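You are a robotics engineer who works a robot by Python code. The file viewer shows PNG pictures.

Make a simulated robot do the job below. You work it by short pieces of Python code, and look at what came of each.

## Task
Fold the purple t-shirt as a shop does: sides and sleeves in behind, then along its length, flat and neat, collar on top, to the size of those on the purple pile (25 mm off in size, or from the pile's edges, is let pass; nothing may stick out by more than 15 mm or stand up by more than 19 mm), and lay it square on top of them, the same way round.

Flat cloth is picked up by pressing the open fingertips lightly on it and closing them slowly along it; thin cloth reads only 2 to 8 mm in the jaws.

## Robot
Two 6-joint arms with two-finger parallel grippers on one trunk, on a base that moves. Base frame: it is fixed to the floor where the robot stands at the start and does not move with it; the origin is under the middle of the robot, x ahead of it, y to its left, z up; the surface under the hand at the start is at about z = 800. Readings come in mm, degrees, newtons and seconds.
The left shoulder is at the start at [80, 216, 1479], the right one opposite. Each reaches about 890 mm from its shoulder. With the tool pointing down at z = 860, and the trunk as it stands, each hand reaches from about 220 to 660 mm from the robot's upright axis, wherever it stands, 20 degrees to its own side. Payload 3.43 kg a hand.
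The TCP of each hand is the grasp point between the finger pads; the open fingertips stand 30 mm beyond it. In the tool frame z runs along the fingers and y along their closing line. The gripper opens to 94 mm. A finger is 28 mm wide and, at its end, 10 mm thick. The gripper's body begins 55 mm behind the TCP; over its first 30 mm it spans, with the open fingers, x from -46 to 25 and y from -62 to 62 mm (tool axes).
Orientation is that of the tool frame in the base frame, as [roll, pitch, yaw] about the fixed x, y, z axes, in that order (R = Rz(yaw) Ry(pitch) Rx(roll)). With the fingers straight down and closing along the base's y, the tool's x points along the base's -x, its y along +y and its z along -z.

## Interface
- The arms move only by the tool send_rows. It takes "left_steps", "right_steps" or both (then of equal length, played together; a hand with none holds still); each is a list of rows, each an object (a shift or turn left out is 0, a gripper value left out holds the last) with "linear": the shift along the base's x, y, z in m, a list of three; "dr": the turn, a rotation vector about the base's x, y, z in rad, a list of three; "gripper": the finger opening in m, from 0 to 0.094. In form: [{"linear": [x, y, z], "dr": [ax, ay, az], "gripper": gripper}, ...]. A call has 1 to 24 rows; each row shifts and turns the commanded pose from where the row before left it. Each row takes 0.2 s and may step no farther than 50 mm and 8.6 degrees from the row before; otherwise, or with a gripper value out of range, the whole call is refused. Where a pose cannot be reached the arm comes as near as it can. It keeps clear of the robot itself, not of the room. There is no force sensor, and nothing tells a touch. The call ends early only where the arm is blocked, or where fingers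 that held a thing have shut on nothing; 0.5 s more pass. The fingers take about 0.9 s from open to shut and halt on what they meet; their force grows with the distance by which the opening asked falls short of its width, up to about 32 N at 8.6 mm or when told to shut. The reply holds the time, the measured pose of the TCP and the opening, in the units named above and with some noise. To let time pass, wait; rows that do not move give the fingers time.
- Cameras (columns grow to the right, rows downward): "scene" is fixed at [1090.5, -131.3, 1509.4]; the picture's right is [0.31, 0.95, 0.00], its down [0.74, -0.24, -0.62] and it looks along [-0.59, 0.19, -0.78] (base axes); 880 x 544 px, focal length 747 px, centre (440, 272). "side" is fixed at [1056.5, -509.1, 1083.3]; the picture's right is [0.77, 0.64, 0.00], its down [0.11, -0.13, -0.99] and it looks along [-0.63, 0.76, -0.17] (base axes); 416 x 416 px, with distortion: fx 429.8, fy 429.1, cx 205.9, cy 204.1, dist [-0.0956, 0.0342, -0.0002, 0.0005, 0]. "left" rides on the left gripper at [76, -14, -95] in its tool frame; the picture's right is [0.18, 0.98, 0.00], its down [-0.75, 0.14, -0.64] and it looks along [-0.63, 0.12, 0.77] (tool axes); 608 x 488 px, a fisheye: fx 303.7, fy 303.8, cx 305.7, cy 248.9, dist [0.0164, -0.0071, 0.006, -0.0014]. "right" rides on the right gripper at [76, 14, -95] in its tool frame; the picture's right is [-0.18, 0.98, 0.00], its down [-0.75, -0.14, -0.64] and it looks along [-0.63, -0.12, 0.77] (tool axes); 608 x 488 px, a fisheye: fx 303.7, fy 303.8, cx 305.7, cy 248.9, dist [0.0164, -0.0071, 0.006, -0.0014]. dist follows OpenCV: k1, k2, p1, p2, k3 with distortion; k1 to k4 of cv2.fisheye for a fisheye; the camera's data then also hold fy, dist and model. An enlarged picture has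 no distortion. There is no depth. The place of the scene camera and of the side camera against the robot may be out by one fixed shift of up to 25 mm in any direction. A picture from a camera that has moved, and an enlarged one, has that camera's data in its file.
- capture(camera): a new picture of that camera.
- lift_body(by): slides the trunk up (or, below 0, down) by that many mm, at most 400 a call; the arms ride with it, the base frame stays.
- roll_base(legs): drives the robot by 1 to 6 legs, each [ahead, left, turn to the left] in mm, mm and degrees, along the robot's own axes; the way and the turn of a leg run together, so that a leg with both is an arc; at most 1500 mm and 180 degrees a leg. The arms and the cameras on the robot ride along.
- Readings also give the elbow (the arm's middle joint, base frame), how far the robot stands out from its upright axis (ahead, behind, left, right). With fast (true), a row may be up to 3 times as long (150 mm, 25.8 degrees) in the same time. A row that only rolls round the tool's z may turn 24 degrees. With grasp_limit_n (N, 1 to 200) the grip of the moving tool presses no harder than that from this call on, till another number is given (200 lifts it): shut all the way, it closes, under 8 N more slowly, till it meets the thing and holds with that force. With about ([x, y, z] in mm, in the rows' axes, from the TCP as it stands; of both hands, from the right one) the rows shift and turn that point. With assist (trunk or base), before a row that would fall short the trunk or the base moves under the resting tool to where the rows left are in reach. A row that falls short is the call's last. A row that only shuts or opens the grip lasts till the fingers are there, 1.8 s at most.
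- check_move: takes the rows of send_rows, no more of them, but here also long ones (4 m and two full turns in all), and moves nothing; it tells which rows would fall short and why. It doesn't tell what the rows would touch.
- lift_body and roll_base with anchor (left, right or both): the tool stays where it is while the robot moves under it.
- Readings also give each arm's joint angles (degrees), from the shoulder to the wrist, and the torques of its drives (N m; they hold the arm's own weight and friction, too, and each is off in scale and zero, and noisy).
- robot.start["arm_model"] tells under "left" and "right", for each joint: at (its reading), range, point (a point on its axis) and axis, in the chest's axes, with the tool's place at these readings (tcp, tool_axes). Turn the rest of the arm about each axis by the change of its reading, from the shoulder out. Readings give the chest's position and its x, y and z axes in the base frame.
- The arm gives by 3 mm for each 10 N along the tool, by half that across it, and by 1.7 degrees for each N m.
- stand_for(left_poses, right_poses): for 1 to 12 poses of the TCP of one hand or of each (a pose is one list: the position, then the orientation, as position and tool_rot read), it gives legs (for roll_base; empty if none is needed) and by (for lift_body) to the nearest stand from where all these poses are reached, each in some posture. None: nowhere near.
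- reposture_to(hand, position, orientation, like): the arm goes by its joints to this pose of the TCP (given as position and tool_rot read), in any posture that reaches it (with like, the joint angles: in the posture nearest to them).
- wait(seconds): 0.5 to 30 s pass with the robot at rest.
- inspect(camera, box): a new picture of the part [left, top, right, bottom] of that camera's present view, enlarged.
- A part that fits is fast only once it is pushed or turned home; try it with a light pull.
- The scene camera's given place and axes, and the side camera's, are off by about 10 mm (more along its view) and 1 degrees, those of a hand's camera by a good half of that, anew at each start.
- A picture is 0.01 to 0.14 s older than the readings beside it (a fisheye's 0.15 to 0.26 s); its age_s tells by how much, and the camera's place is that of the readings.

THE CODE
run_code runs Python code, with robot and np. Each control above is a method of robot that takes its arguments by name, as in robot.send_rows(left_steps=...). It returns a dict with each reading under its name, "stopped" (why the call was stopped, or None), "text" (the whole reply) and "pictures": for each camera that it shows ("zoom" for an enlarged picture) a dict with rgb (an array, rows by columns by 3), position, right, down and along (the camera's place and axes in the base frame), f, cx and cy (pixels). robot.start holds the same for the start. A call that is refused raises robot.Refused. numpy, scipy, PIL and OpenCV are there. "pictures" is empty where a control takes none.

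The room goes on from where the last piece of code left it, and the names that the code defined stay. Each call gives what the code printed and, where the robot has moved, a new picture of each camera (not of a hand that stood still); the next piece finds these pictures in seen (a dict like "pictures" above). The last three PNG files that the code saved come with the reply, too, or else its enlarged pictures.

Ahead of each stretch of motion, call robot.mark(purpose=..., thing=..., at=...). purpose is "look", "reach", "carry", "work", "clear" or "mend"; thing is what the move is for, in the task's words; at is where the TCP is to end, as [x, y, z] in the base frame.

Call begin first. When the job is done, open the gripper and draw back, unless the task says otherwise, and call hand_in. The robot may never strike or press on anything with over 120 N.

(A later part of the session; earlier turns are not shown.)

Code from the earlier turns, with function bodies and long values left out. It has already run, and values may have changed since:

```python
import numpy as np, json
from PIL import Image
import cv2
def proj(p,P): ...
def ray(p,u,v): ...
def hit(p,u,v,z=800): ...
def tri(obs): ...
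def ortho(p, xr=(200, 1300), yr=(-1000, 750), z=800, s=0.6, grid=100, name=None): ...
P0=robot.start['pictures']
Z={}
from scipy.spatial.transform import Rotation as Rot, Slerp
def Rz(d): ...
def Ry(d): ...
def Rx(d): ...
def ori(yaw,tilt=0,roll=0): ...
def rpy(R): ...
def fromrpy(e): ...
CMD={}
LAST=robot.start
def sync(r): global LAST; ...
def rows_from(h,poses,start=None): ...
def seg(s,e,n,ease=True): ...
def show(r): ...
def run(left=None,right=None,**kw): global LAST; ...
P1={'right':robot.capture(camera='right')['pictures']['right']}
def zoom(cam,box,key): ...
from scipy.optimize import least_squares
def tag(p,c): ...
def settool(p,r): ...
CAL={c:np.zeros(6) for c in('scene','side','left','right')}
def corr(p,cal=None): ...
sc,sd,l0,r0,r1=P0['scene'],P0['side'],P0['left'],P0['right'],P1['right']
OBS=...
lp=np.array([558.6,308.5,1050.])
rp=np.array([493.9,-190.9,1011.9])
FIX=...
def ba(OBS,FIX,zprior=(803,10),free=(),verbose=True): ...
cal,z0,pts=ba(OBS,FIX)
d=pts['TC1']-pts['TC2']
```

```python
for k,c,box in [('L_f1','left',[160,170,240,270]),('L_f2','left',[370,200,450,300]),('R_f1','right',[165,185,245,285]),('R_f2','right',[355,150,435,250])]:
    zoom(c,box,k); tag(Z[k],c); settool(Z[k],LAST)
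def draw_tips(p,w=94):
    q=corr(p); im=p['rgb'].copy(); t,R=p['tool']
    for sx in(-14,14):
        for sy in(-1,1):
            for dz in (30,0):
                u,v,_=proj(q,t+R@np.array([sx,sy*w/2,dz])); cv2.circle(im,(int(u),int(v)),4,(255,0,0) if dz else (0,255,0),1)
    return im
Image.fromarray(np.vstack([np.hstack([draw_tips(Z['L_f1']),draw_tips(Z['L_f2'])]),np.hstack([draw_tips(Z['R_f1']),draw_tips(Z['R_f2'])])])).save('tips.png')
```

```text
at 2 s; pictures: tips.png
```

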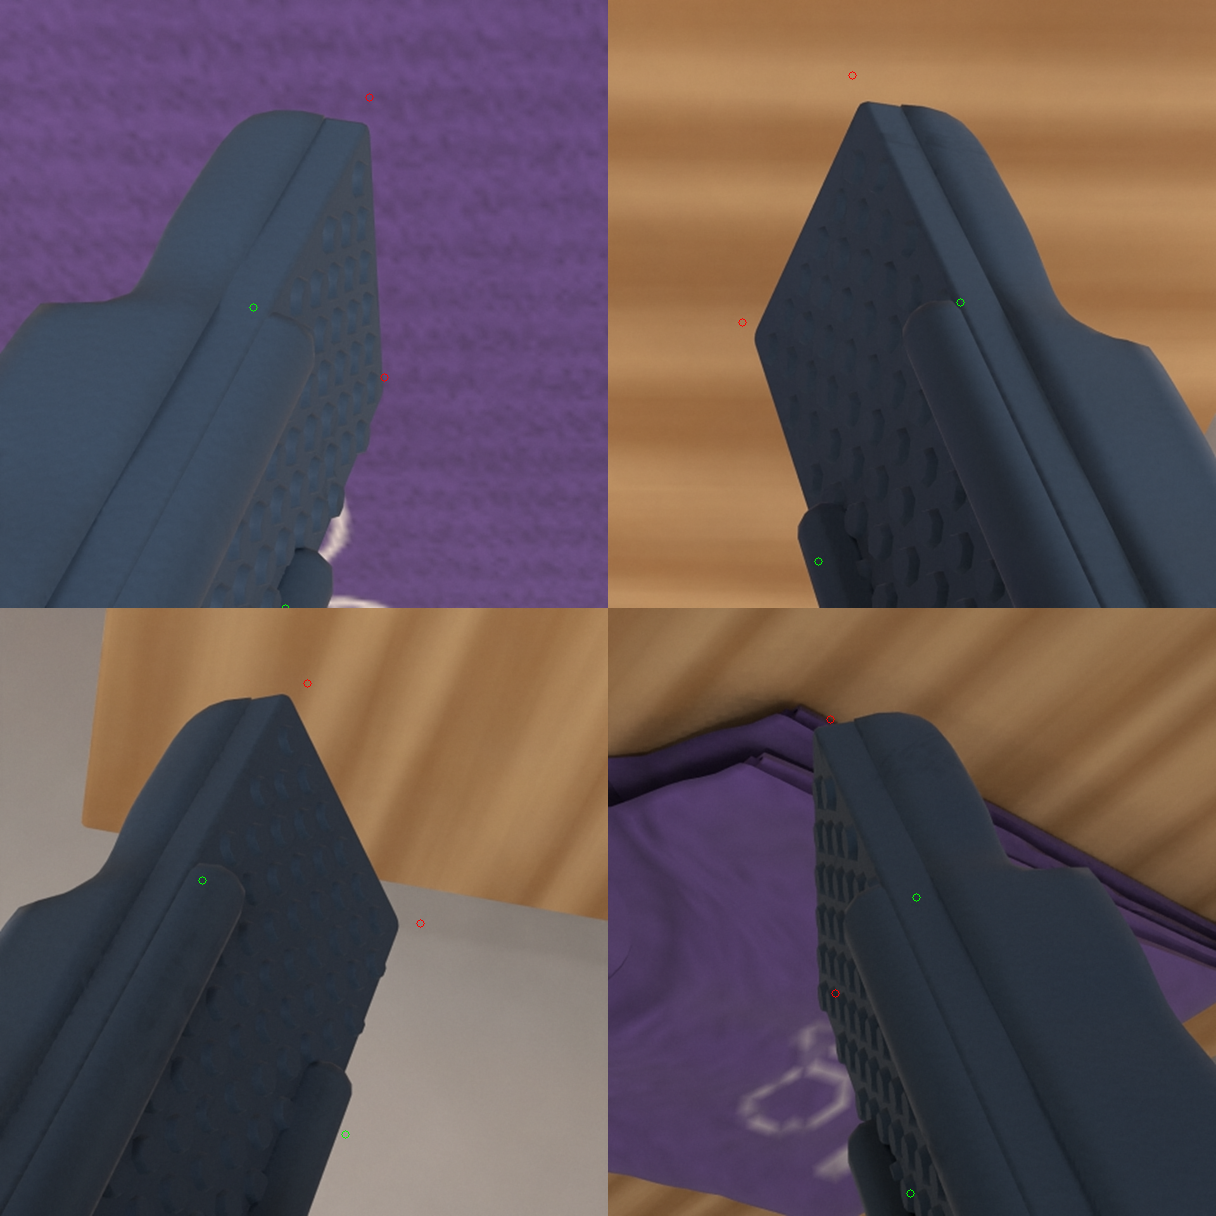

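```python
def tp(k,u,v,loc):
    t,R=Z[k]['tool']; return (Z[k],u,v,t+R@np.array(loc,float))
FIX=FIX[:-1]+[tp('L_f1',368,124,[13.5,-47,30]),tp('L_f1',383,385,[-13.5,-47,30]),tp('L_f2',255,101,[13.5,47,30]),tp('L_f2',147,340,[-13.5,47,30]),
 tp('R_f1',289,86,[13.5,-47,30]),tp('R_f1',399,317,[-13.5,-47,30]),tp('R_f2',206,119,[13.5,47,30])]
OBS['TC2']=[(Z['floorR'],87,486),(Z['R_f1'],82,218)]
cal,z0,pts=ba(OBS,FIX); CAL.update(cal)
TH=8.85; ea=np.array([np.cos(np.radians(TH)),np.sin(np.radians(TH)),0]); eb=np.array([-ea[1],ea[0],0]); ez=np.array([0,0,1.])
def ab(P): P=np.asarray(P,float); return np.array([P@ea,P@eb,P[2]])
def W(a,b,z): return a*ea+b*eb+z*ez
for n,P in pts.items(): print(n,P.round(1),ab(P).round(1))
def orthoT(p,ar=(400,1280),br=(-1200,550),z=802,s=0.6,grid=100,name=None):
    q=corr(p); M=np.stack([ea,eb,ez])
    for k in('position','right','down','along'): q[k]=M@np.asarray(q[k])
    return ortho(q,ar,br,z,s,grid,name)
orthoT(r1,name='o1.png');orthoT(l0,name='o2.png');orthoT(r0,name='o3.png')
pp=corr(Z['pile1'])
for z in (800,820,835,845):
    print(z,[ab(hit(pp,u,v,z))[:2].round().tolist() for u,v in [(137,227),(32,341),(34,402),(305,470),(543,321),(258,192),(157,194),(41,311),(280,164),(541,303),(272,399)]])
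# wires: plane from the side camera, cut with rays of the scene camera
def wire(sdp,scp):
    s=corr(sd);c=corr(sc); n=np.cross(ray(s,*sdp[0]),ray(s,*sdp[1])); o=[]
    for u,v in scp:
        d=ray(c,u,v); t=(s['position']-c['position'])@n/(d@n); o.append((c['position']+t*d).round())
    return o
print(wire([(14,50),(80,301)],[(419,0),(436,208)]),wire([(45,75),(98,294)],[(419,0),(436,208)]),wire([(14,50),(80,301)],[(365,0),(421,213)]))
```

```text
[('U1', 'scene', -2.1, 1.2), ('A1', 'scene', 3.0, 0.1), ('S1', 'scene', -4.6, -1.8), ('S1', 'left', 0.4, 2.2), ('TC1', 'scene', 2.9, 2.2), ('TC1', 'side', -6.2, 2.3), ('TC2', 'right', 2.5, -1.4), ('fix', 'scene', 3.1, -2.3), ('fix', 'side', 2.1, -0.7), ('fix', 'scene', -4.6, 1.1), ('fix', 'left', 3.8, -7.7), ('fix', 'left', 2.7, 0.7), ('fix', 'left', -4.5, -7.3), ('fix', 'left', -4.0, -8.5), ('fix', 'right', 3.3, 1.4), ('fix', 'right', 4.4, 0.8), ('fix', 'right', -5.5, 4.1)]
z0 802.2462069017671 cost 50.33008793318105
scene [ -9.1  -18.03 -16.53  -0.91   0.28   0.55]
side [ 7.53 -6.99 -6.23 -0.27  0.02  0.82]
left [ 6.06  1.28  4.32 -0.02  0.12  1.16]
right [  4.35   8.6  -11.31   0.29  -0.19   0.26]
T1 [446.  178.3 802.6] [468.2 107.6 802.6]
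U1 [550.2  57.5 802.9] [552.5 -27.8 802.9]
A1 [592.1  84.5 801.7] [598.1  -7.6 801.7]
S1 [595.5 315.6 801.2] [637.  220.3 801.2]
C1 [718.  394.6 802. ] [770.1 279.5 802. ]
C2 [867.7 417.1 802.2] [921.5 278.6 802.2]
H1 [ 657.1 -323.9  802. ] [ 599.4 -421.2  802. ]
H2 [1143.6 -247.9  802.3] [1091.9 -420.8  802.3]
big [790.9 162.8 802.3] [806.5  39.2 802.3]
small [877.9 208.9 802.6] [899.6  71.4 802.6]
mid [840.2 191.  802.3] [859.6  59.5 802.3]
TC1 [378.6 545.1 799.9] [457.9 480.4 799.9]
TC2 [  625.4 -1072.4   799.1] [  452.9 -1155.9   799.1]
800 [[807.0, -847.0], [798.0, -998.0], [841.0, -1084.0], [1177.0, -1109.0], [1193.0, -818.0], [866.0, -785.0], [802.0, -813.0], [786.0, -959.0], [864.0, -758.0], [1170.0, -801.0], [1049.0, -1003.0]]
820 [[793.0, -828.0], [784.0, -973.0], [826.0, -1055.0], [1147.0, -1079.0], [1163.0, -801.0], [850.0, -770.0], [789.0, -796.0], [773.0, -936.0], [848.0, -744.0], [1140.0, -784.0], [1025.0, -978.0]]
835 [[782.0, -814.0], [774.0, -955.0], [814.0, -1034.0], [1125.0, -1057.0], [1140.0, -788.0], [837.0, -758.0], [778.0, -783.0], [763.0, -918.0], [835.0, -733.0], [1118.0, -772.0], [1007.0, -959.0]]
845 [[775.0, -805.0], [767.0, -942.0], [806.0, -1019.0], [1110.0, -1042.0], [1125.0, -779.0], [829.0, -750.0], [771.0, -775.0], [757.0, -907.0], [827.0, -725.0], [1103.0, -764.0], [995.0, -946.0]]
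[array([-126.,  174.,  729.]), array([ 86., 134., 399.])] [array([ 41., 129., 835.]), array([198., 102., 523.])] [array([ 81.,  35., 876.]), array([151.,  86., 467.])]
at 2 s; pictures: o1.png, o2.png, o3.png
```

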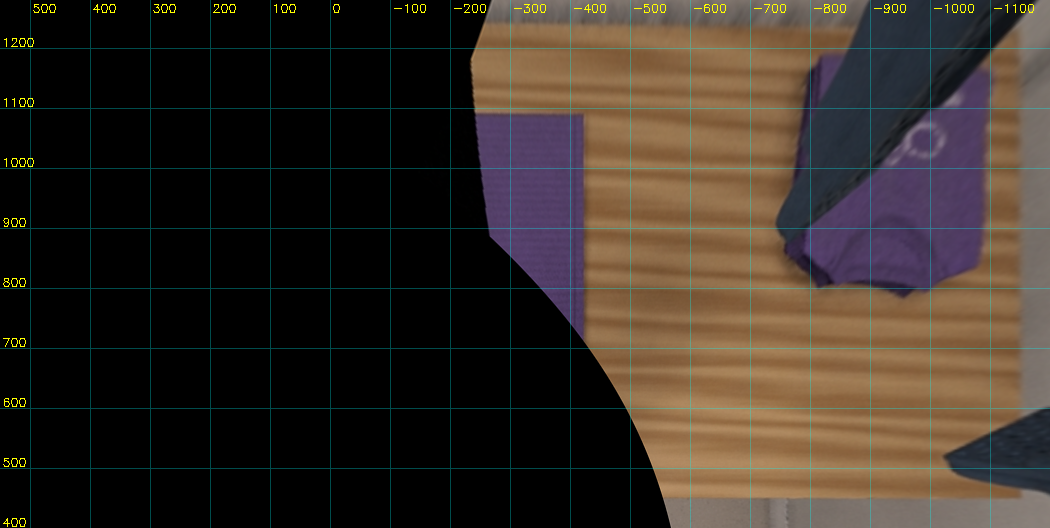

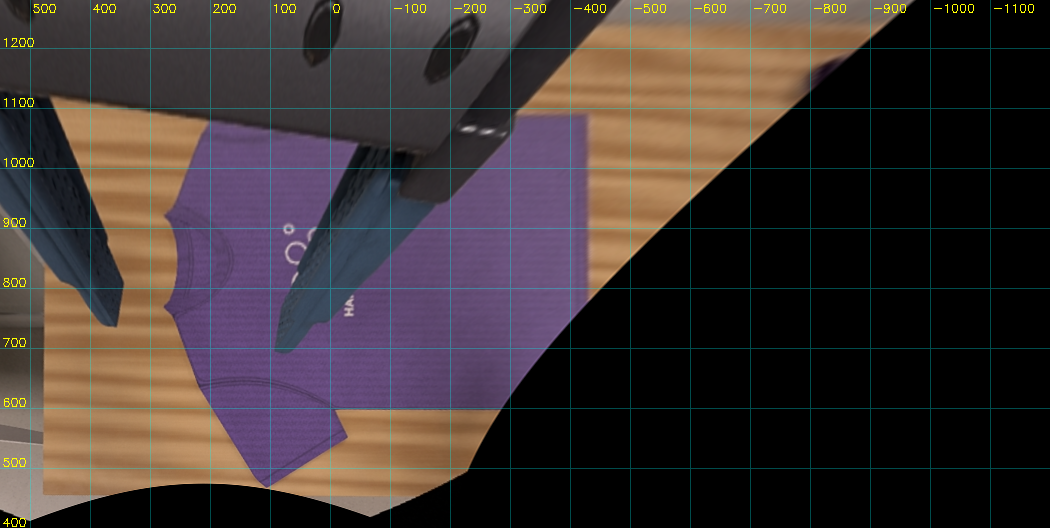

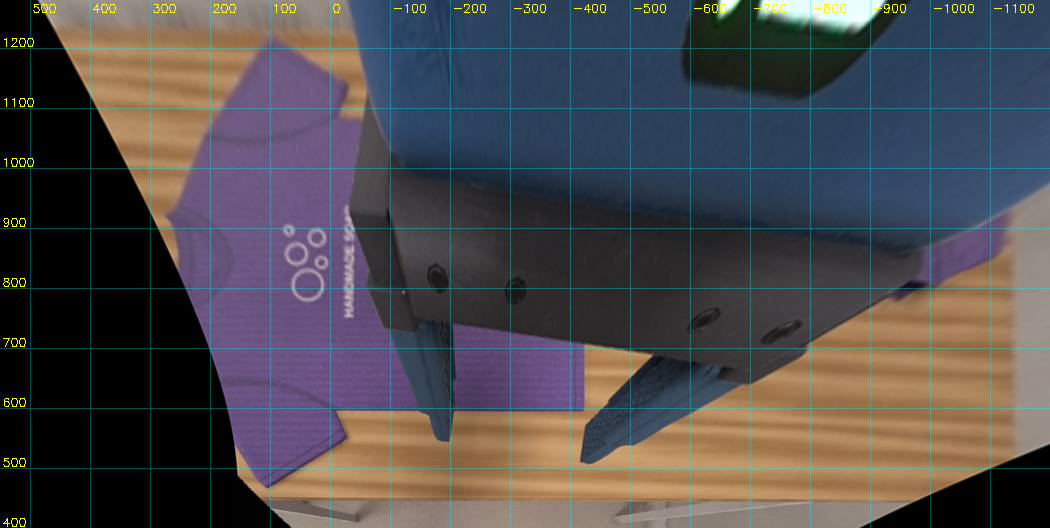

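```python
AM=robot.start['arm_model']
def fk(h,q):
    m=AM[h]; T=np.eye(4); pts=[]
    for i in range(7):
        p=np.array(m['point'][i]); pts.append(T[:3,:3]@p+T[:3,3])
        if i==2: continue
        R=Rot.from_rotvec(np.array(m['axis'][i])*np.radians(q[i]-m['at'][i])).as_matrix()
        S=np.eye(4); S[:3,:3]=R; S[:3,3]=p-R@p; T=T@S
    return T[:3,:3]@np.array(m['tcp'])+T[:3,3], T[:3,:3]@np.array(m['tool_axes']).T, pts
IDX=[0,1,3,4,5,6]
def ik(h,P,R,stand,q0):
    c,hd=stand; Rc=Rz(hd); Pl=Rc.T@(np.asarray(P)-c); Rl=Rc.T@R; rg=np.array(AM[h]['range'])[IDX]
    def full(x): q=np.zeros(7); q[IDX]=x; return q
    def res(x):
        p,r,_=fk(h,full(x)); return np.r_[p-Pl,200*Rot.from_matrix(r@Rl.T).as_rotvec()]
    s=least_squares(res,np.clip(np.array(q0)[IDX],rg[:,0]+.01,rg[:,1]-.01),bounds=(rg[:,0],rg[:,1]),xtol=1e-6,ftol=1e-8)
    q=full(s.x); pts=fk(h,q)[2]
    return q,float(np.linalg.norm(s.fun)),Rc@pts[3]+c,Rc@pts[5]+c
def test(h,poses,stand,q0=None,every=1):
    q=np.array(q0 if q0 is not None else LAST[h+'_joint angles'],float)
    for i,(P,R,*_) in enumerate(poses):
        q,e,el,wr=ik(h,P,R,stand,q)
        if i%every==0 or e>1 or i==len(poses)-1: print(h,ab(P).round(),'err %.1f'%e,q[IDX].round(),'elbow',ab(el).round())
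    return q
def stand_now(): return (np.array(LAST['chest position'],float),LAST['robot x, y, heading'][2])
def OL(tilt,roll=90,yaw=0): return ori(TH+yaw,tilt,roll)
def OR(tilt,roll=-90,yaw=0): return ori(TH+yaw,tilt,roll)
for h,O,b in(('left',OL,230),('right',OR,-405)):
    q=test(h,[(W(984.5,b,890),O(0)),(W(984.5,b,830),O(0)),(W(984.5,b,890),O(5))],(W(270,-88,1190),TH),q0=[11,60,0,40,0,-90,90 if h=='left' else 90])
    q=test(h,[(W(984.5,b,1180),O(5)),(W(1080,b,1350),O(60)),(W(900,b,1180),O(55)),(W(750,b,1030),O(50)),(W(650,b,930),O(45)),(W(560,b,840),O(45)),(W(530,b,840),O(45)),(W(510,b,860),O(45))],(W(270,-88,1480),TH),q0=q)
print(proj(corr(r1),sd['position']),proj(corr(l0),sd['position']))
for A in ([(14,50),(80,301)],[(45,75),(98,294)],[(5,0),(57,315)],[(8,60),(46,310)]):
    print(A,wire(A,[(419,0),(436,208)]),wire(A,[(365,0),(421,213)]),wire(A,[(250,0),(297,260)]))
```

```text
left [984. 230. 890.] err 263.7 [ 25.  70.   2.  48. -66. 172.] elbow [ 669.  278. 1100.]
left [984. 230. 830.] err 246.3 [ 24.  62.   2.  57. -53. 172.] elbow [ 659.  265. 1056.]
left [984. 230. 890.] err 253.4 [ 25.  68.   2.  54. -62. 172.] elbow [ 667.  277. 1091.]
left [ 984.  230. 1180.] err 253.4 [ 25.  68.   2.  54. -62. 172.] elbow [ 667.  277. 1381.]
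left [1080.  230. 1350.] err 148.9 [ 17.  78.   2.  89. -33. 172.] elbow [ 696.  231. 1438.]
left [ 900.  230. 1180.] err 213.2 [ 30.  62.   2.  80. -68. 172.] elbow [ 641.  297. 1341.]
left [ 750.  230. 1030.] err 217.4 [ 43.  35.   2.  98. -75. 141.] elbow [ 525.  290. 1205.]
left [650. 230. 930.] err 186.4 [ 57.  20.   2. 100. -74. 121.] elbow [ 438.  261. 1153.]
left [560. 230. 840.] err 131.9 [ 82.  12.   2.  85. -71. 110.] elbow [ 366.  239. 1134.]
left [530. 230. 840.] err 132.1 [ 95.  12.   2.  73. -74. 109.] elbow [ 340.  238. 1133.]
left [510. 230. 860.] err 145.3 [104.  13.   2.  64. -80. 108.] elbow [ 321.  240. 1135.]
right [ 984. -405.  890.] err 264.0 [ 25.  70.   2.  48. -66. 172.] elbow [ 669. -454. 1100.]
right [ 984. -405.  830.] err 246.5 [ 24.  62.   2.  57. -52. 172.] elbow [ 659. -441. 1055.]
right [ 984. -405.  890.] err 253.7 [ 25.  68.   2.  54. -62. 172.] elbow [ 667. -452. 1091.]
right [ 984. -405. 1180.] err 253.7 [ 25.  68.   2.  54. -62. 172.] elbow [ 667. -452. 1381.]
right [1080. -405. 1350.] err 149.1 [ 17.  78.   2.  89. -33. 172.] elbow [ 697. -406. 1438.]
right [ 900. -405. 1180.] err 213.5 [ 30.  62.   2.  80. -68. 172.] elbow [ 641. -472. 1341.]
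right [ 750. -405. 1030.] err 217.7 [ 43.  35.   2.  98. -75. 140.] elbow [ 525. -465. 1205.]
right [ 650. -405.  930.] err 186.7 [ 56.  20.   2. 101. -74. 121.] elbow [ 438. -436. 1152.]
right [ 560. -405.  840.] err 132.2 [ 82.  12.   2.  85. -71. 110.] elbow [ 366. -414. 1133.]
right [ 530. -405.  840.] err 132.3 [ 95.  12.   2.  73. -74. 108.] elbow [ 340. -413. 1133.]
right [ 510. -405.  860.] err 145.5 [105.  13.   2.  63. -80. 108.] elbow [ 321. -415. 1135.]
(np.float64(479.51823727714657), np.float64(263.9641789748258), np.True_) (np.float64(-57.94270709788793), np.float64(372.12490021296395), np.True_)
[(14, 50), (80, 301)] [array([-126.,  174.,  729.]), array([ 86., 134., 399.])] [array([ 81.,  35., 876.]), array([151.,  86., 467.])] [array([ 335., -134., 1057.]), array([ 479., -154.,  799.])]
[(45, 75), (98, 294)] [array([ 41., 129., 835.]), array([198., 102., 523.])] [array([200.,  13., 949.]), array([250.,  61., 576.])] [array([ 403., -136., 1097.]), array([ 523., -154.,  849.])]
[(5, 0), (57, 315)] [array([-355.,  235.,  584.]), array([-215.,  220.,   69.])] [array([-41.,  58., 801.]), array([-98., 149., 193.])] [array([ 297., -134., 1035.]), array([ 408., -155.,  716.])]
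[(8, 60), (46, 310)] [array([-493.,  272.,  497.]), array([-374.,  265., -105.])] [array([-116.,   72.,  755.]), array([-225.,  181.,   53.])] [array([ 269., -133., 1018.]), array([ 374., -155.,  678.])]
at 2 s; pictures: none, as the robot has not moved
```

```python
for h,O,b in(('left',OL,230),('right',OR,-405)):
    q=test(h,[(W(984.5,b,890),O(0)),(W(984.5,b,830),O(0)),(W(984.5,b,890),O(5))],(W(270,-88,1190),TH),q0=[11,60,0,40,0,-90,-90])
    q=test(h,[(W(984.5,b,1180),O(5)),(W(1080,b,1350),O(60)),(W(900,b,1180),O(55)),(W(750,b,1030),O(50)),(W(650,b,930),O(45)),(W(560,b,840),O(45)),(W(530,b,840),O(45)),(W(510,b,860),O(45))],(W(270,-88,1480),TH),q0=q)
print(robot.stand_for(left_poses=[list(W(984.5,230,830))+list(rpy(OL(0)))],right_poses=[list(W(984.5,-405,830))+list(rpy(OR(0)))])['text'])
```

```text
left [984. 230. 890.] err 0.0 [   9.   59.   49.   -0. -108.  -99.] elbow [ 675.  180. 1034.]
left [984. 230. 830.] err 0.0 [  9.  57.  42.  -0. -99. -99.] elbow [ 669.  179. 1023.]
left [984. 230. 890.] err 0.0 [   9.   55.   57.    1. -107.  -99.] elbow [ 662.  180. 1010.]
left [ 984.  230. 1180.] err 0.0 [   9.   55.   57.    1. -107.  -99.] elbow [ 662.  180. 1300.]
left [1080.  230. 1350.] err 0.0 [ 10.  49.  82.  10. -72. -98.] elbow [ 643.  182. 1272.]
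left [ 900.  230. 1180.] err 0.0 [  15.   13.  114.   13.  -73. -102.] elbow [ 465.  159. 1136.]
left [ 750.  230. 1030.] err 0.0 [  23.  -14.  118.   20.  -58. -116.] elbow [ 301.  107. 1120.]
left [650. 230. 930.] err 0.0 [  33.  -26.  111.   31.  -50. -136.] elbow [ 243.   58. 1139.]
left [560. 230. 840.] err 4.8 [  55.  -31.   97.   49.  -49. -172.] elbow [ 262.    2. 1150.]
left [530. 230. 840.] err 18.4 [  60.  -33.  100.   45.  -52. -172.] elbow [ 266.  -18. 1157.]
left [510. 230. 860.] err 25.4 [  65.  -36.  106.   42.  -58. -172.] elbow [ 274.  -39. 1165.]
right [ 984. -405.  890.] err 0.0 [   9.   59.   49.   -0. -108.  -99.] elbow [ 675. -355. 1034.]
right [ 984. -405.  830.] err 0.0 [  9.  57.  42.  -0. -99. -99.] elbow [ 669. -355. 1023.]
right [ 984. -405.  890.] err 0.0 [   9.   55.   57.    1. -107.  -99.] elbow [ 662. -355. 1010.]
right [ 984. -405. 1180.] err 0.0 [   9.   55.   57.    1. -107.  -99.] elbow [ 662. -355. 1300.]
right [1080. -405. 1350.] err 0.0 [ 10.  49.  82.   9. -72. -98.] elbow [ 643. -357. 1272.]
right [ 900. -405. 1180.] err 0.0 [  15.   13.  114.   13.  -73. -102.] elbow [ 465. -334. 1136.]
right [ 750. -405. 1030.] err 0.0 [  23.  -14.  118.   20.  -58. -116.] elbow [ 300. -283. 1120.]
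right [ 650. -405.  930.] err 0.0 [  33.  -26.  111.   31.  -49. -136.] elbow [ 243. -234. 1139.]
right [ 560. -405.  840.] err 4.6 [  55.  -31.   97.   49.  -49. -172.] elbow [ 261. -177. 1150.]
right [ 530. -405.  840.] err 18.2 [  60.  -33.  100.   45.  -52. -172.] elbow [ 265. -158. 1157.]
right [ 510. -405.  860.] err 25.2 [  65.  -36.  106.   43.  -58. -172.] elbow [ 273. -137. 1166.]
legs: [[300.0, 75.0, 0.0], [0.0, 0.0, 15.0]]
by: -300.0
at 2 s; pictures: scene, side
```

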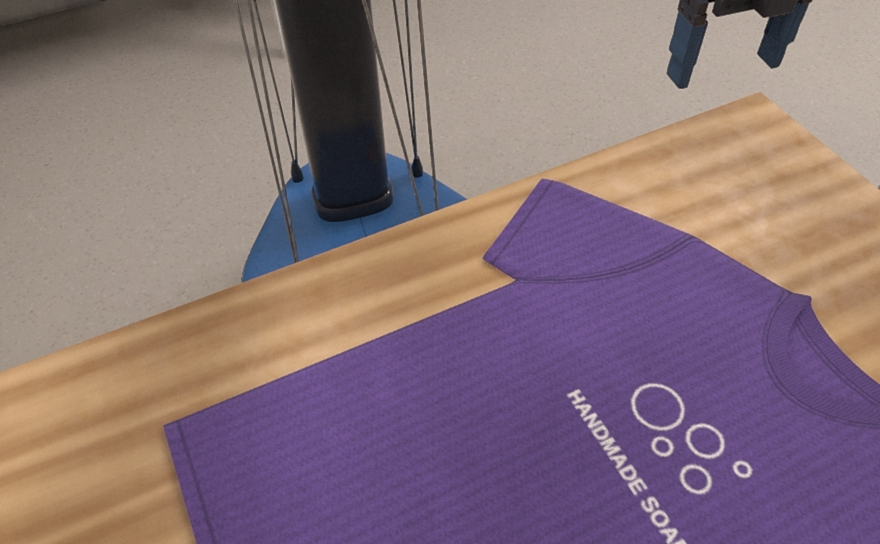

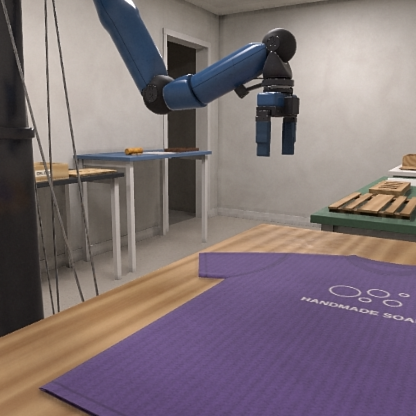

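```python
tgt=W(270,-88,0); cur=np.array([4,0.6,0]); dth=TH-0.1
def moved(p):
    q=corr(p); D=Rz(dth); q['position']=D@(q['position']-cur)+tgt
    for k in('right','down','along'): q[k]=D@q[k]
    return q
q=moved(r1)
for a,b in[(782,-814),(774,-955),(814,-1034),(1125,-1057),(1140,-788),(837,-758)]: print(np.round(proj(q,W(a,b,832))[:2]))
leg=Rz(-0.1-dth/2)@(tgt-cur); print(leg,dth)
```

```text
[156. 125.]
[138. 171.]
[149. 197.]
[260. 233.]
[324. 177.]
[194. 112.]
[271.89162513 -67.43298101   0.        ] 8.75
at 2 s; pictures: none, as the robot has not moved
```

```python
robot.mark(purpose='reach',thing='purple t-shirt',at=W(984.5,230,830).round().tolist())
r=robot.roll_base(legs=[[272,-67,8.75]]); print(r['text']); sync(r)
def cap(c):
    p=robot.capture(camera=c)['pictures'][c]; tag(p,c)
    if c in('left','right'): settool(p,LAST)
    return p
def zoom(c,box,key):
    p=robot.inspect(camera=c,box=[int(x) for x in box])['pictures']['zoom']; tag(p,c)
    if c in('left','right'): settool(p,LAST)
    Z[key]=p; return p
r2=cap('right'); l2=cap('left')
print(ab([r['robot x, y, heading'][0],r['robot x, y, heading'][1],0]))
zoom('right',[125,95,340,250],'pile2')
```

```text
clock: 5.5
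left_position: [775.2, 346.0, 1049.1]
left_tool_rot: [-180.0, -0.2, -171.0]
left_gripper_width: 93.9
left_joint angles: [11.0, 24.1, 0.0, 89.4, 0.0, -113.5, -11.0]
left_joint torques: [-1.52, 20.09, 0.32, 9.39, -0.12, -0.08, 0.18]
left_elbow: [486.0, 241.0, 1163.0]
right_position: [931.4, -377.1, 1199.3]
right_tool_rot: [-179.9, 21.8, 144.1]
right_gripper_width: 93.9
right_joint angles: [19.0, 34.5, 0.0, 98.7, -10.1, -112.9, 20.2]
right_joint torques: [-0.28, 18.16, -1.27, 5.84, 0.0, 0.34, 0.08]
right_elbow: [614.0, -288.0, 1201.0]
trunk travel left (down, up): [-810.0, 30.0]
robot x, y, heading: [265.8, -46.3, 8.8]
stands out: [660.0, 410.0, 370.0, 490.0]
chest position: [272.3, -45.7, 1478.5]
chest axes: [[0.9878, 0.1557, -0.002], [-0.1557, 0.9878, 0.0002], [0.002, 0.0002, 1.0]]
[255.51234779 -86.6416189    0.        ]
at 6 s; pictures: scene, right, left, side, 032_zoom.png
```

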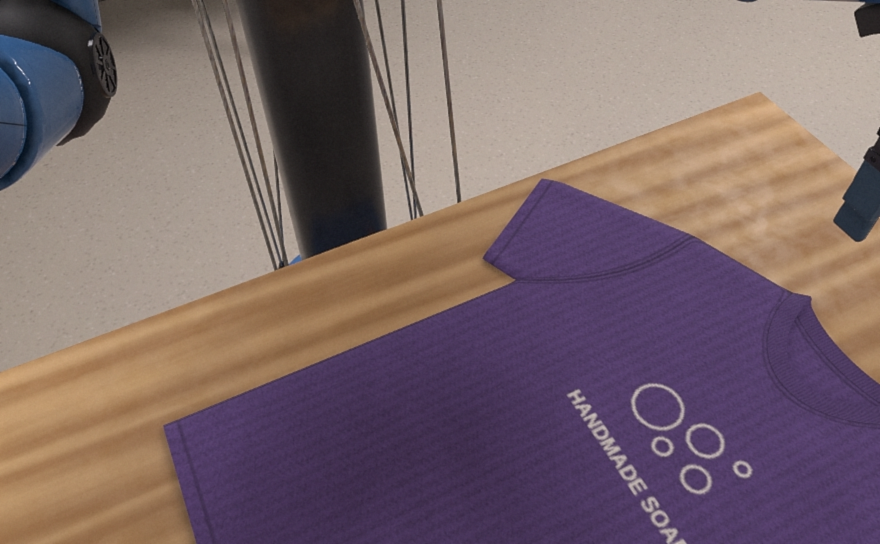

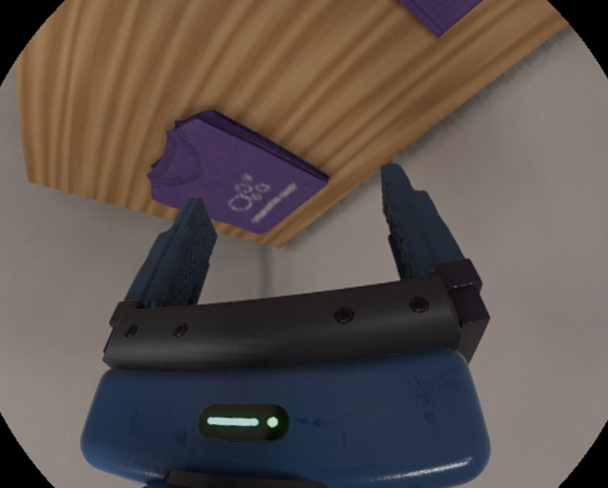

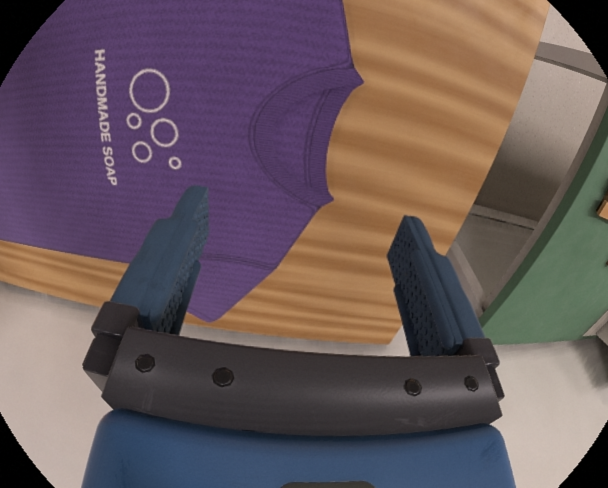

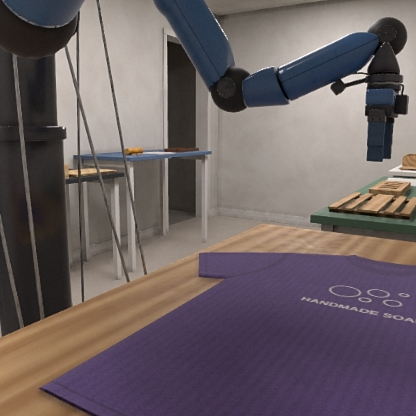

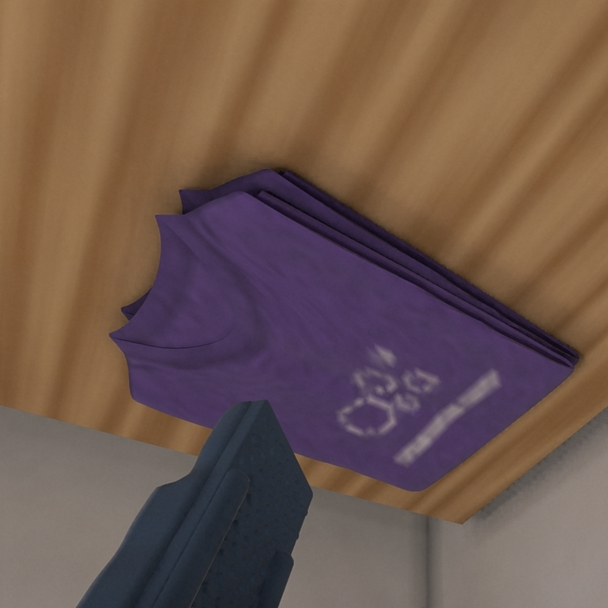

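```python
OBS['C1'].append((l2,363,82)); OBS['C2'].append((l2,333,200)); OBS['big'].append((l2,149,91)); OBS['small'].append((l2,175,162.5)); OBS['mid'].append((l2,165,132))
OBS['TC2'].append((r2,28,181)); OBS['H2'].append((r2,438,37))
p1,p2=Z['pile1'],Z['pile2']
OBS['TC3']=[(p1,325,496),(p2,463,524)]
for n,a,b in[('p_cl',(137,227),(156,215)),('p_cr',(32,341),(108,335)),('p_sr',(34,402),(132,398)),('p_sl',(247,198),(245,192)),('p_low',(259,191),(261,191)),('p_bcl',(157,194),(179,190)),('p_bcr',(41,311),(120,309)),('p_fl',(543,321),(574,368)),('p_fr',(305,470),(418,491)),('p_blow',(280,164),(287,170))]:
    OBS[n]=[(p1,*a),(p2,*b)]
cal,z0,pts=ba(OBS,FIX); CAL.update(cal)
for n,P in pts.items(): print(n,ab(P).round(1))
orthoT(p2,(740,1200),(-1100,-700),z=pts['p_sr'][2],s=1.8,grid=50,name='o1.png')
orthoT(l2,(650,1280),(-150,400),s=1.4,grid=50,name='o2.png')
```

```text
[('A1', 'scene', 3.1, -0.3), ('S1', 'scene', -4.8, -2.1), ('C1', 'scene', -0.4, 2.1), ('TC1', 'scene', 3.9, -0.4), ('TC1', 'side', -5.9, 2.2), ('TC2', 'right', 5.4, -0.6), ('TC3', 'right', 2.3, 0.4), ('fix', 'scene', -4.4, 0.0), ('fix', 'scene', 1.7, -2.2), ('fix', 'scene', 3.3, -1.9), ('fix', 'scene', -3.6, 0.2), ('fix', 'left', 4.5, -2.2), ('fix', 'left', 3.2, 3.8), ('fix', 'left', -12.0, -5.4), ('fix', 'left', -10.1, -8.9), ('fix', 'right', 7.7, -0.7), ('fix', 'right', 7.6, -1.9), ('fix', 'right', -3.0, 6.0)]
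z0 800.9897594070128 cost 63.90313010958964
scene [ -9.5  -19.39 -14.17  -0.87   0.1    0.51]
side [10.3  -8.74 -5.64 -0.27 -0.04  0.89]
left [ 7.02  0.85  3.77 -0.26  0.04  1.14]
right [  4.98   8.45 -11.44   0.41  -0.34   0.1 ]
T1 [467.7 108.1 801.1]
U1 [552.4 -27.5 801.6]
A1 [598.2  -7.2 800.5]
S1 [637.  221.5 799.9]
C1 [771.6 280.7 800.9]
C2 [926.1 280.1 800.6]
H1 [ 600.  -422.4  800.9]
H2 [1094.  -421.3  800.8]
big [808.   39.7 801.4]
small [901.   71.9 801.8]
mid [860.8  59.9 801.4]
TC1 [457.3 483.2 798.5]
TC2 [  454.4 -1164.1   797.7]
TC3 [ 1254.1 -1160.2   797.6]
p_cl [ 800.7 -839.4  809.4]
p_cr [ 790.9 -986.8  811.7]
p_sr [  822.5 -1049.3   825.7]
p_sl [ 847.8 -778.7  818.7]
p_low [ 857.8 -777.2  811.3]
p_bcl [ 810.5 -825.1  789.6]
p_bcr [ 794.3 -974.   790. ]
p_fl [1165.3 -802.4  818.9]
p_fr [ 1135.5 -1066.4   828.6]
p_blow [ 870.6 -765.4  792.5]
at 6 s; pictures: o1.png, o2.png
```

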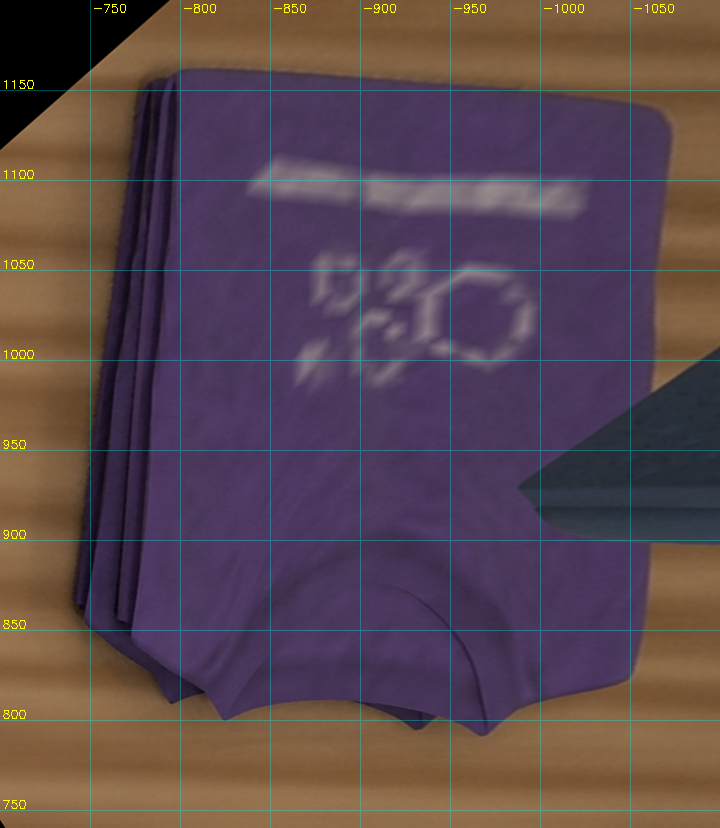

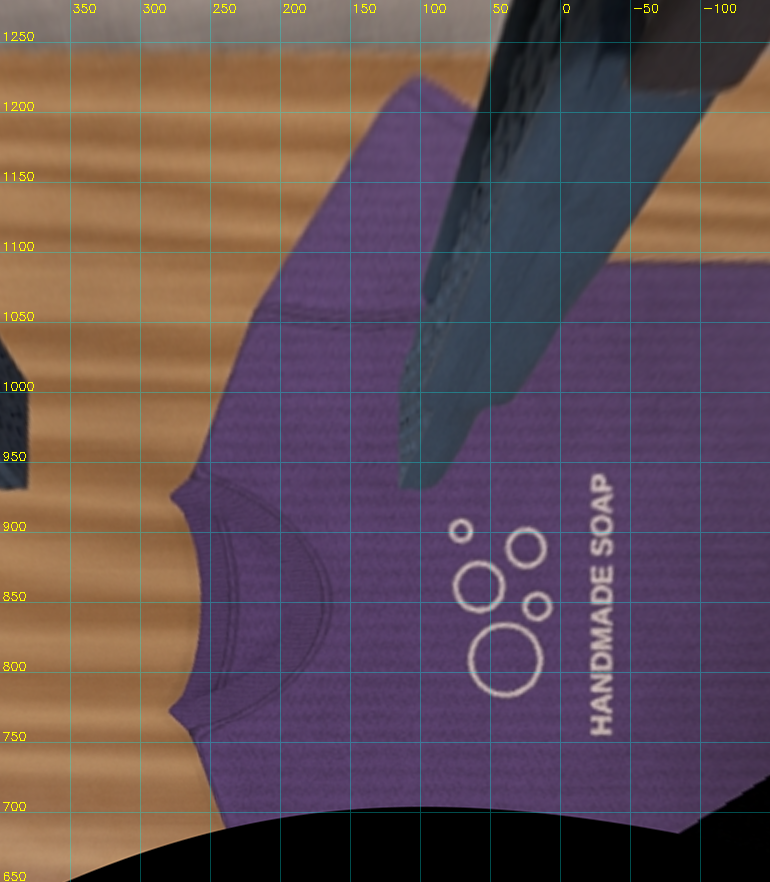

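```python
AF=986.; BL=231.; BR=-404.
Ll=seg(CMD['left'],(W(AF,BL,1175),OL(0),60),21); Lr=seg(CMD['right'],(W(AF,BR,1175),OR(0),60),21)
def grip_late(L,g,k=4):
    return [(p,R,(g if i>=len(L)-k else None)) for i,(p,R,_) in enumerate(L)]
Ll=grip_late(Ll,60,8); Lr=grip_late(Lr,60,8)
print(max(np.degrees(np.linalg.norm(x['dr'])) for x in rows_from('right',Lr)))
c=robot.check_move(left_steps=rows_from('left',Ll),right_steps=rows_from('right',Lr)); print(c['text'])
test('left',Ll,stand_now(),every=7); test('right',Lr,stand_now(),every=5)
```

```text
8.069502746003694
every row is in reach
left [ 824.  223. 1053.] err 0.0 [  11.   25.   89.   -0. -114.  -13.] elbow [ 524.  164. 1165.]
left [ 878.  226. 1094.] err 0.0 [  10.   35.   78.   -0. -114.  -42.] elbow [ 578.  171. 1204.]
left [ 946.  229. 1145.] err 0.0 [   9.   50.   60.   -0. -110.  -78.] elbow [ 639.  178. 1274.]
left [ 986.  231. 1175.] err 0.0 [   9.   61.   43.   -0. -104.  -99.] elbow [ 673.  181. 1337.]
right [ 866. -513. 1199.] err 0.0 [  19.   35.   98.   -9. -113.   17.] elbow [ 566. -379. 1202.]
right [ 892. -489. 1193.] err 0.0 [  17.   37.   92.   -4. -112.   -8.] elbow [ 580. -378. 1214.]
right [ 928. -457. 1186.] err 0.0 [  15.   44.   80.    1. -111.  -42.] elbow [ 609. -375. 1242.]
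right [ 962. -425. 1180.] err 0.0 [  12.   53.   61.    2. -109.  -76.] elbow [ 645. -366. 1288.]
right [ 986. -404. 1175.] err 0.0 [   9.   61.   43.   -0. -104.  -99.] elbow [ 673. -355. 1337.]
at 6 s; pictures: scene, side
```

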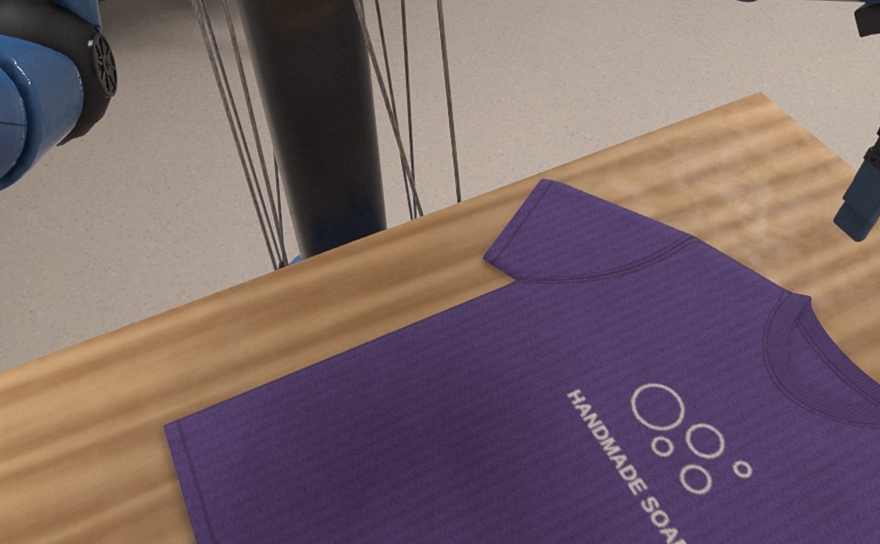

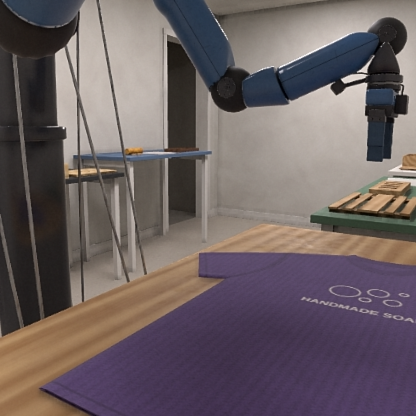

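```python
r=run(Ll,Lr); show(r)
r3=cap('right'); l3=cap('left')
r=robot.lift_body(by=-305); show(r); sync(r)
r4=cap('right'); l4=cap('left')
print(ab(r['left_position']),ab(r['right_position']),r['chest axes'],r['left_joint torques'],r['right_joint torques'])
Image.fromarray(np.hstack([l3['rgb'],r3['rgb']])).save('a.png')
```

```text
t 10.3 stopped None
left [936.9, 378.9, 1176.1] [-179.9, 0.2, 98.9] w 60.0 q [8.9, 61.6, 0.0, 42.8, 0.2, -104.4, -98.9] el [635.0, 283.0, 1339.0]
right [1033.6, -248.3, 1175.8] [179.8, 0.3, -81.3] w 60.0 q [9.2, 61.3, 0.0, 43.3, 0.3, -104.9, -98.9] el [717.0, -248.0, 1337.0]
base [265.5, -46.3, 8.7] chest [269.8, -46.0, 1478.5]
t 14.4 stopped None
left [936.3, 379.4, 871.7] [-180.0, 0.2, 99.0] w 60.0 q [9.0, 61.5, 0.0, 42.9, 0.2, -104.5, -98.9] el [635.0, 283.0, 1033.0]
right [1033.4, -248.5, 871.7] [179.8, 0.3, -81.3] w 60.0 q [9.2, 61.3, 0.0, 43.4, 0.3, -105.0, -98.8] el [718.0, -248.0, 1032.0]
base [265.5, -46.3, 8.7] chest [269.4, -45.9, 1173.4]
[983.52287586 230.83501179 871.7       ] [ 982.86558593 -404.52818196  871.7       ] [[0.9878, 0.1556, -0.0002], [-0.1556, 0.9878, 0.0], [0.0002, 0.0, 1.0]] [-0.75, 29.89, 0.75, 9.1, -0.06, 0.0, 0.08] [-0.39, 23.9, -1.28, 6.25, 0.12, 0.05, 0.08]
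at 14 s; pictures: scene, right, left, side, a.png
```

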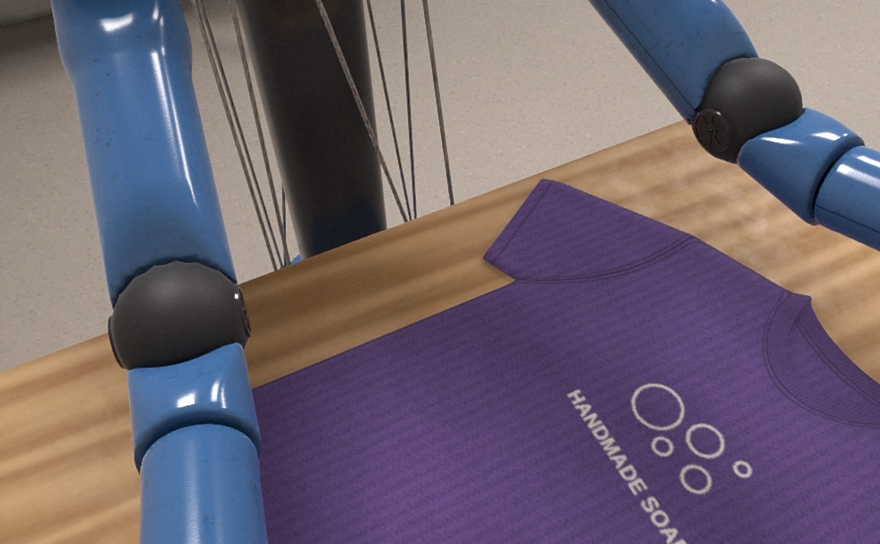

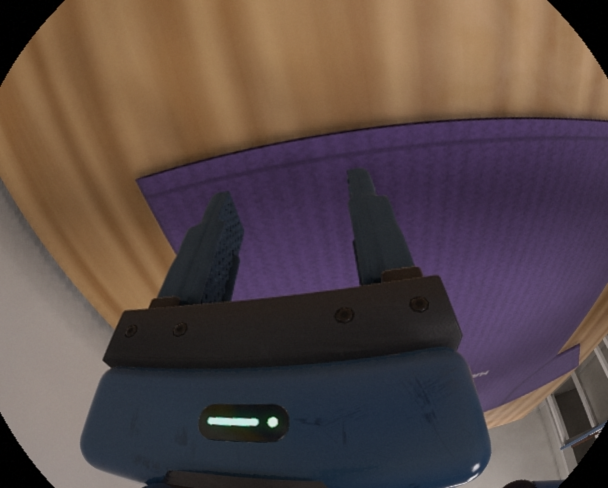

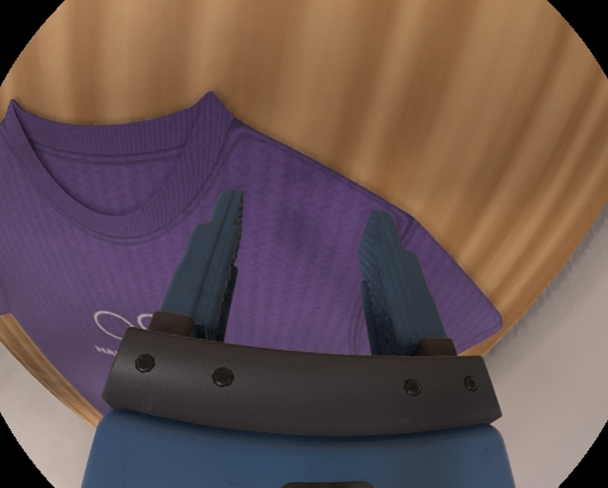

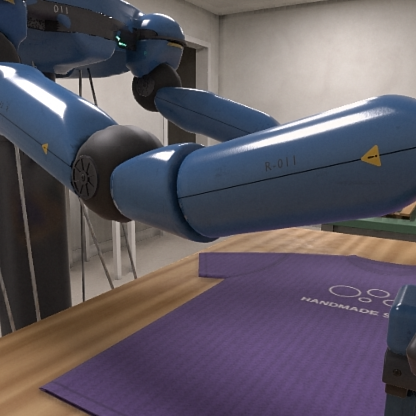

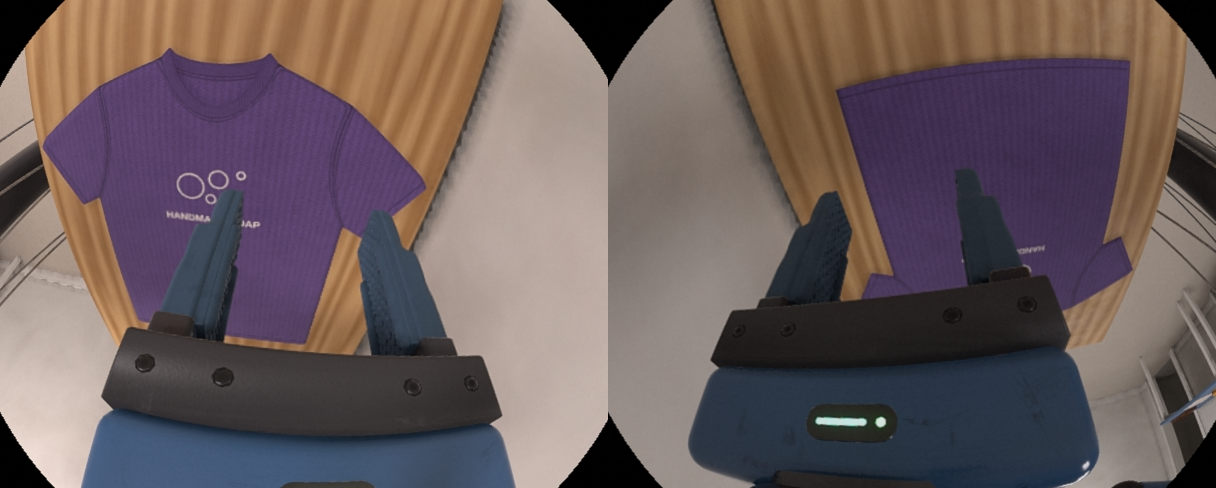

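```python
def add(n,p,u,v): OBS.setdefault(n,[]).append((p,u,v))
for n,u,v in[('C1',170,48),('C2',270,53),('T1',43,147),('U1',85,205),('S1',99,87),('H1',141,320),('H2',306,344),('big',190,186),('mid',218,180),('small',241,176),('T2',426,188),('S2',353,106)]: add(n,l3,u,v)
for n,u,v in[('H2',228,90),('H1',522,61),('U1',512,238),('T1',525,270)]: add(n,r3,u,v)
for n,u,v in[('C1',12,98),('C2',212,91),('S2',414,218)]: add(n,l4,u,v)
add('H2',r4,137,180)
cal,z0,pts=ba(OBS,FIX); CAL.update(cal)
for n,P in pts.items(): print(n,ab(P).round(1))
a=orthoT(l4,(880,1130),(150,330),z=z0,s=3,grid=25); b=orthoT(r4,(880,1130),(-480,-300),z=z0,s=3,grid=25)
Image.fromarray(np.hstack([a,b])).save('a.png')
zoom('right',[200,110,400,230],'t')
```

```text
[('U1', 'scene', -2.2, 0.7), ('A1', 'scene', 2.8, -0.4), ('S1', 'scene', -5.0, -2.1), ('C1', 'scene', -0.3, 2.2), ('TC1', 'scene', 4.5, 0.9), ('TC1', 'side', -6.0, 2.3), ('TC2', 'right', -2.1, -0.8), ('TC2', 'right', 6.1, -0.9), ('TC3', 'right', 2.1, 0.3), ('fix', 'scene', -2.9, -0.5), ('fix', 'scene', 2.7, -2.7), ('fix', 'side', 2.2, -0.8), ('fix', 'scene', 3.6, -1.8), ('fix', 'scene', -3.4, 0.4), ('fix', 'left', 8.1, -1.0), ('fix', 'left', 6.6, 4.6), ('fix', 'left', -9.3, -4.3), ('fix', 'left', -7.4, -7.8), ('fix', 'right', 3.8, -1.1), ('fix', 'right', 4.2, -2.2), ('fix', 'right', -5.1, 6.1)]
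z0 801.4629324924605 cost 74.13820213303438
scene [ -8.   -18.5  -15.59  -0.91   0.26   0.57]
side [ 9.41 -8.14 -6.47 -0.24  0.01  0.88]
left [ 7.04  0.86  3.69 -0.17  0.07  1.19]
right [  5.04   8.7  -11.08   0.43  -0.43   0.07]
T1 [467.5 107.3 801.4]
U1 [552.1 -27.9 802.3]
A1 [597.8  -7.6 801. ]
S1 [636.4 220.5 800.5]
C1 [771.2 279.9 801.2]
C2 [925.1 279.  801.1]
H1 [ 600.7 -422.5  801.3]
H2 [1094.7 -422.5  801.2]
big [807.4  39.2 801.9]
small [900.3  71.2 802.2]
mid [860.1  59.2 801.9]
TC1 [457.1 482.2 799.1]
TC2 [  455.4 -1165.3   798.2]
TC3 [ 1255.7 -1161.7   798.1]
p_cl [ 801.4 -840.   809.8]
p_cr [ 791.7 -987.5  812.3]
p_sr [  823.3 -1049.9   826.4]
p_sl [ 848.5 -779.3  819. ]
p_low [ 858.5 -777.8  811.6]
p_bcl [ 811.2 -825.8  789.9]
p_bcr [ 795.1 -974.7  790.5]
p_fl [1166.  -802.8  819.4]
p_fr [ 1136.3 -1066.8   829.5]
p_blow [ 871.3 -766.1  792.8]
T2 [1227.1  105.   801.5]
S2 [1059.   218.5  801.5]
at 14 s; pictures: a.png
```

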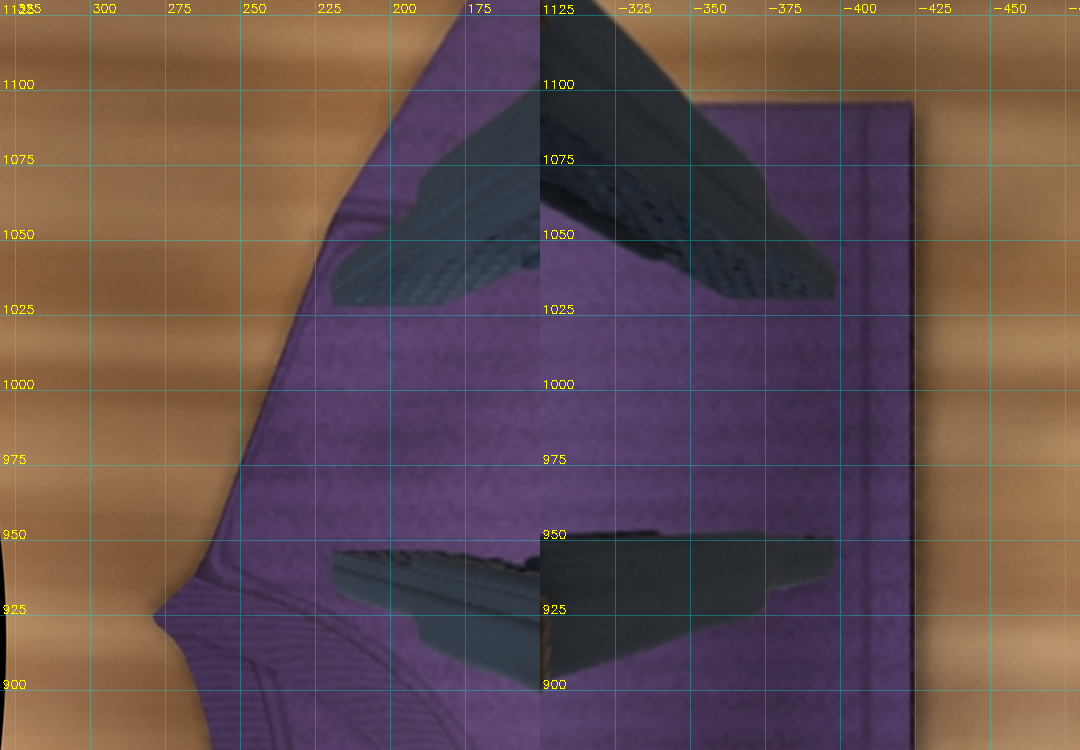

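```python
AF=987.; BL=227.; BR=-405.
def rep(r):
    for h in('left','right'): print(h,ab(r[h+'_position']).round(1),'cmd',ab(CMD[h][0]).round(1),'w',r[h+'_gripper_width'],'tq',r[h+'_joint torques'])
    print('stopped',r['stopped'],'t',r['clock'],'chest',ab(r['chest position']).round(1))
robot.mark(purpose='reach',thing='purple t-shirt',at=W(AF,BL,830).round().tolist())
r=run(seg(CMD['left'],(W(AF,BL,834),OL(0),None),4),seg(CMD['right'],(W(AF,BR,834),OR(0),None),4)); rep(r)
r=run(seg(CMD['left'],(W(AF,BL,830),OL(0),None),2),seg(CMD['right'],(W(AF,BR,830),OR(0),None),2)); rep(r)
```

```text
left [986.6 226.6 833.3] cmd [987. 227. 834.] w 60.0 tq [-2.12, 29.66, 0.74, 10.14, -0.04, -0.13, 0.23]
right [ 987.2 -404.1  834. ] cmd [ 987. -405.  834.] w 60.0 tq [-0.32, 23.61, -1.19, 6.7, 0.1, -0.08, 0.1]
stopped None t 15.6 chest [ 259.2  -86.8 1173.4]
left [986.6 226.8 832.2] cmd [987. 227. 830.] w 60.0 tq [-1.5, 26.65, 0.71, 7.41, -0.06, 0.07, 0.11]
right [ 987.2 -404.1  832.6] cmd [ 987. -405.  830.] w 60.0 tq [-0.36, 21.77, -1.3, 4.97, 0.1, 0.12, 0.09]
stopped None t 16.1 chest [ 258.1  -86.7 1173.5]
at 16 s; pictures: scene, right, left, side
```

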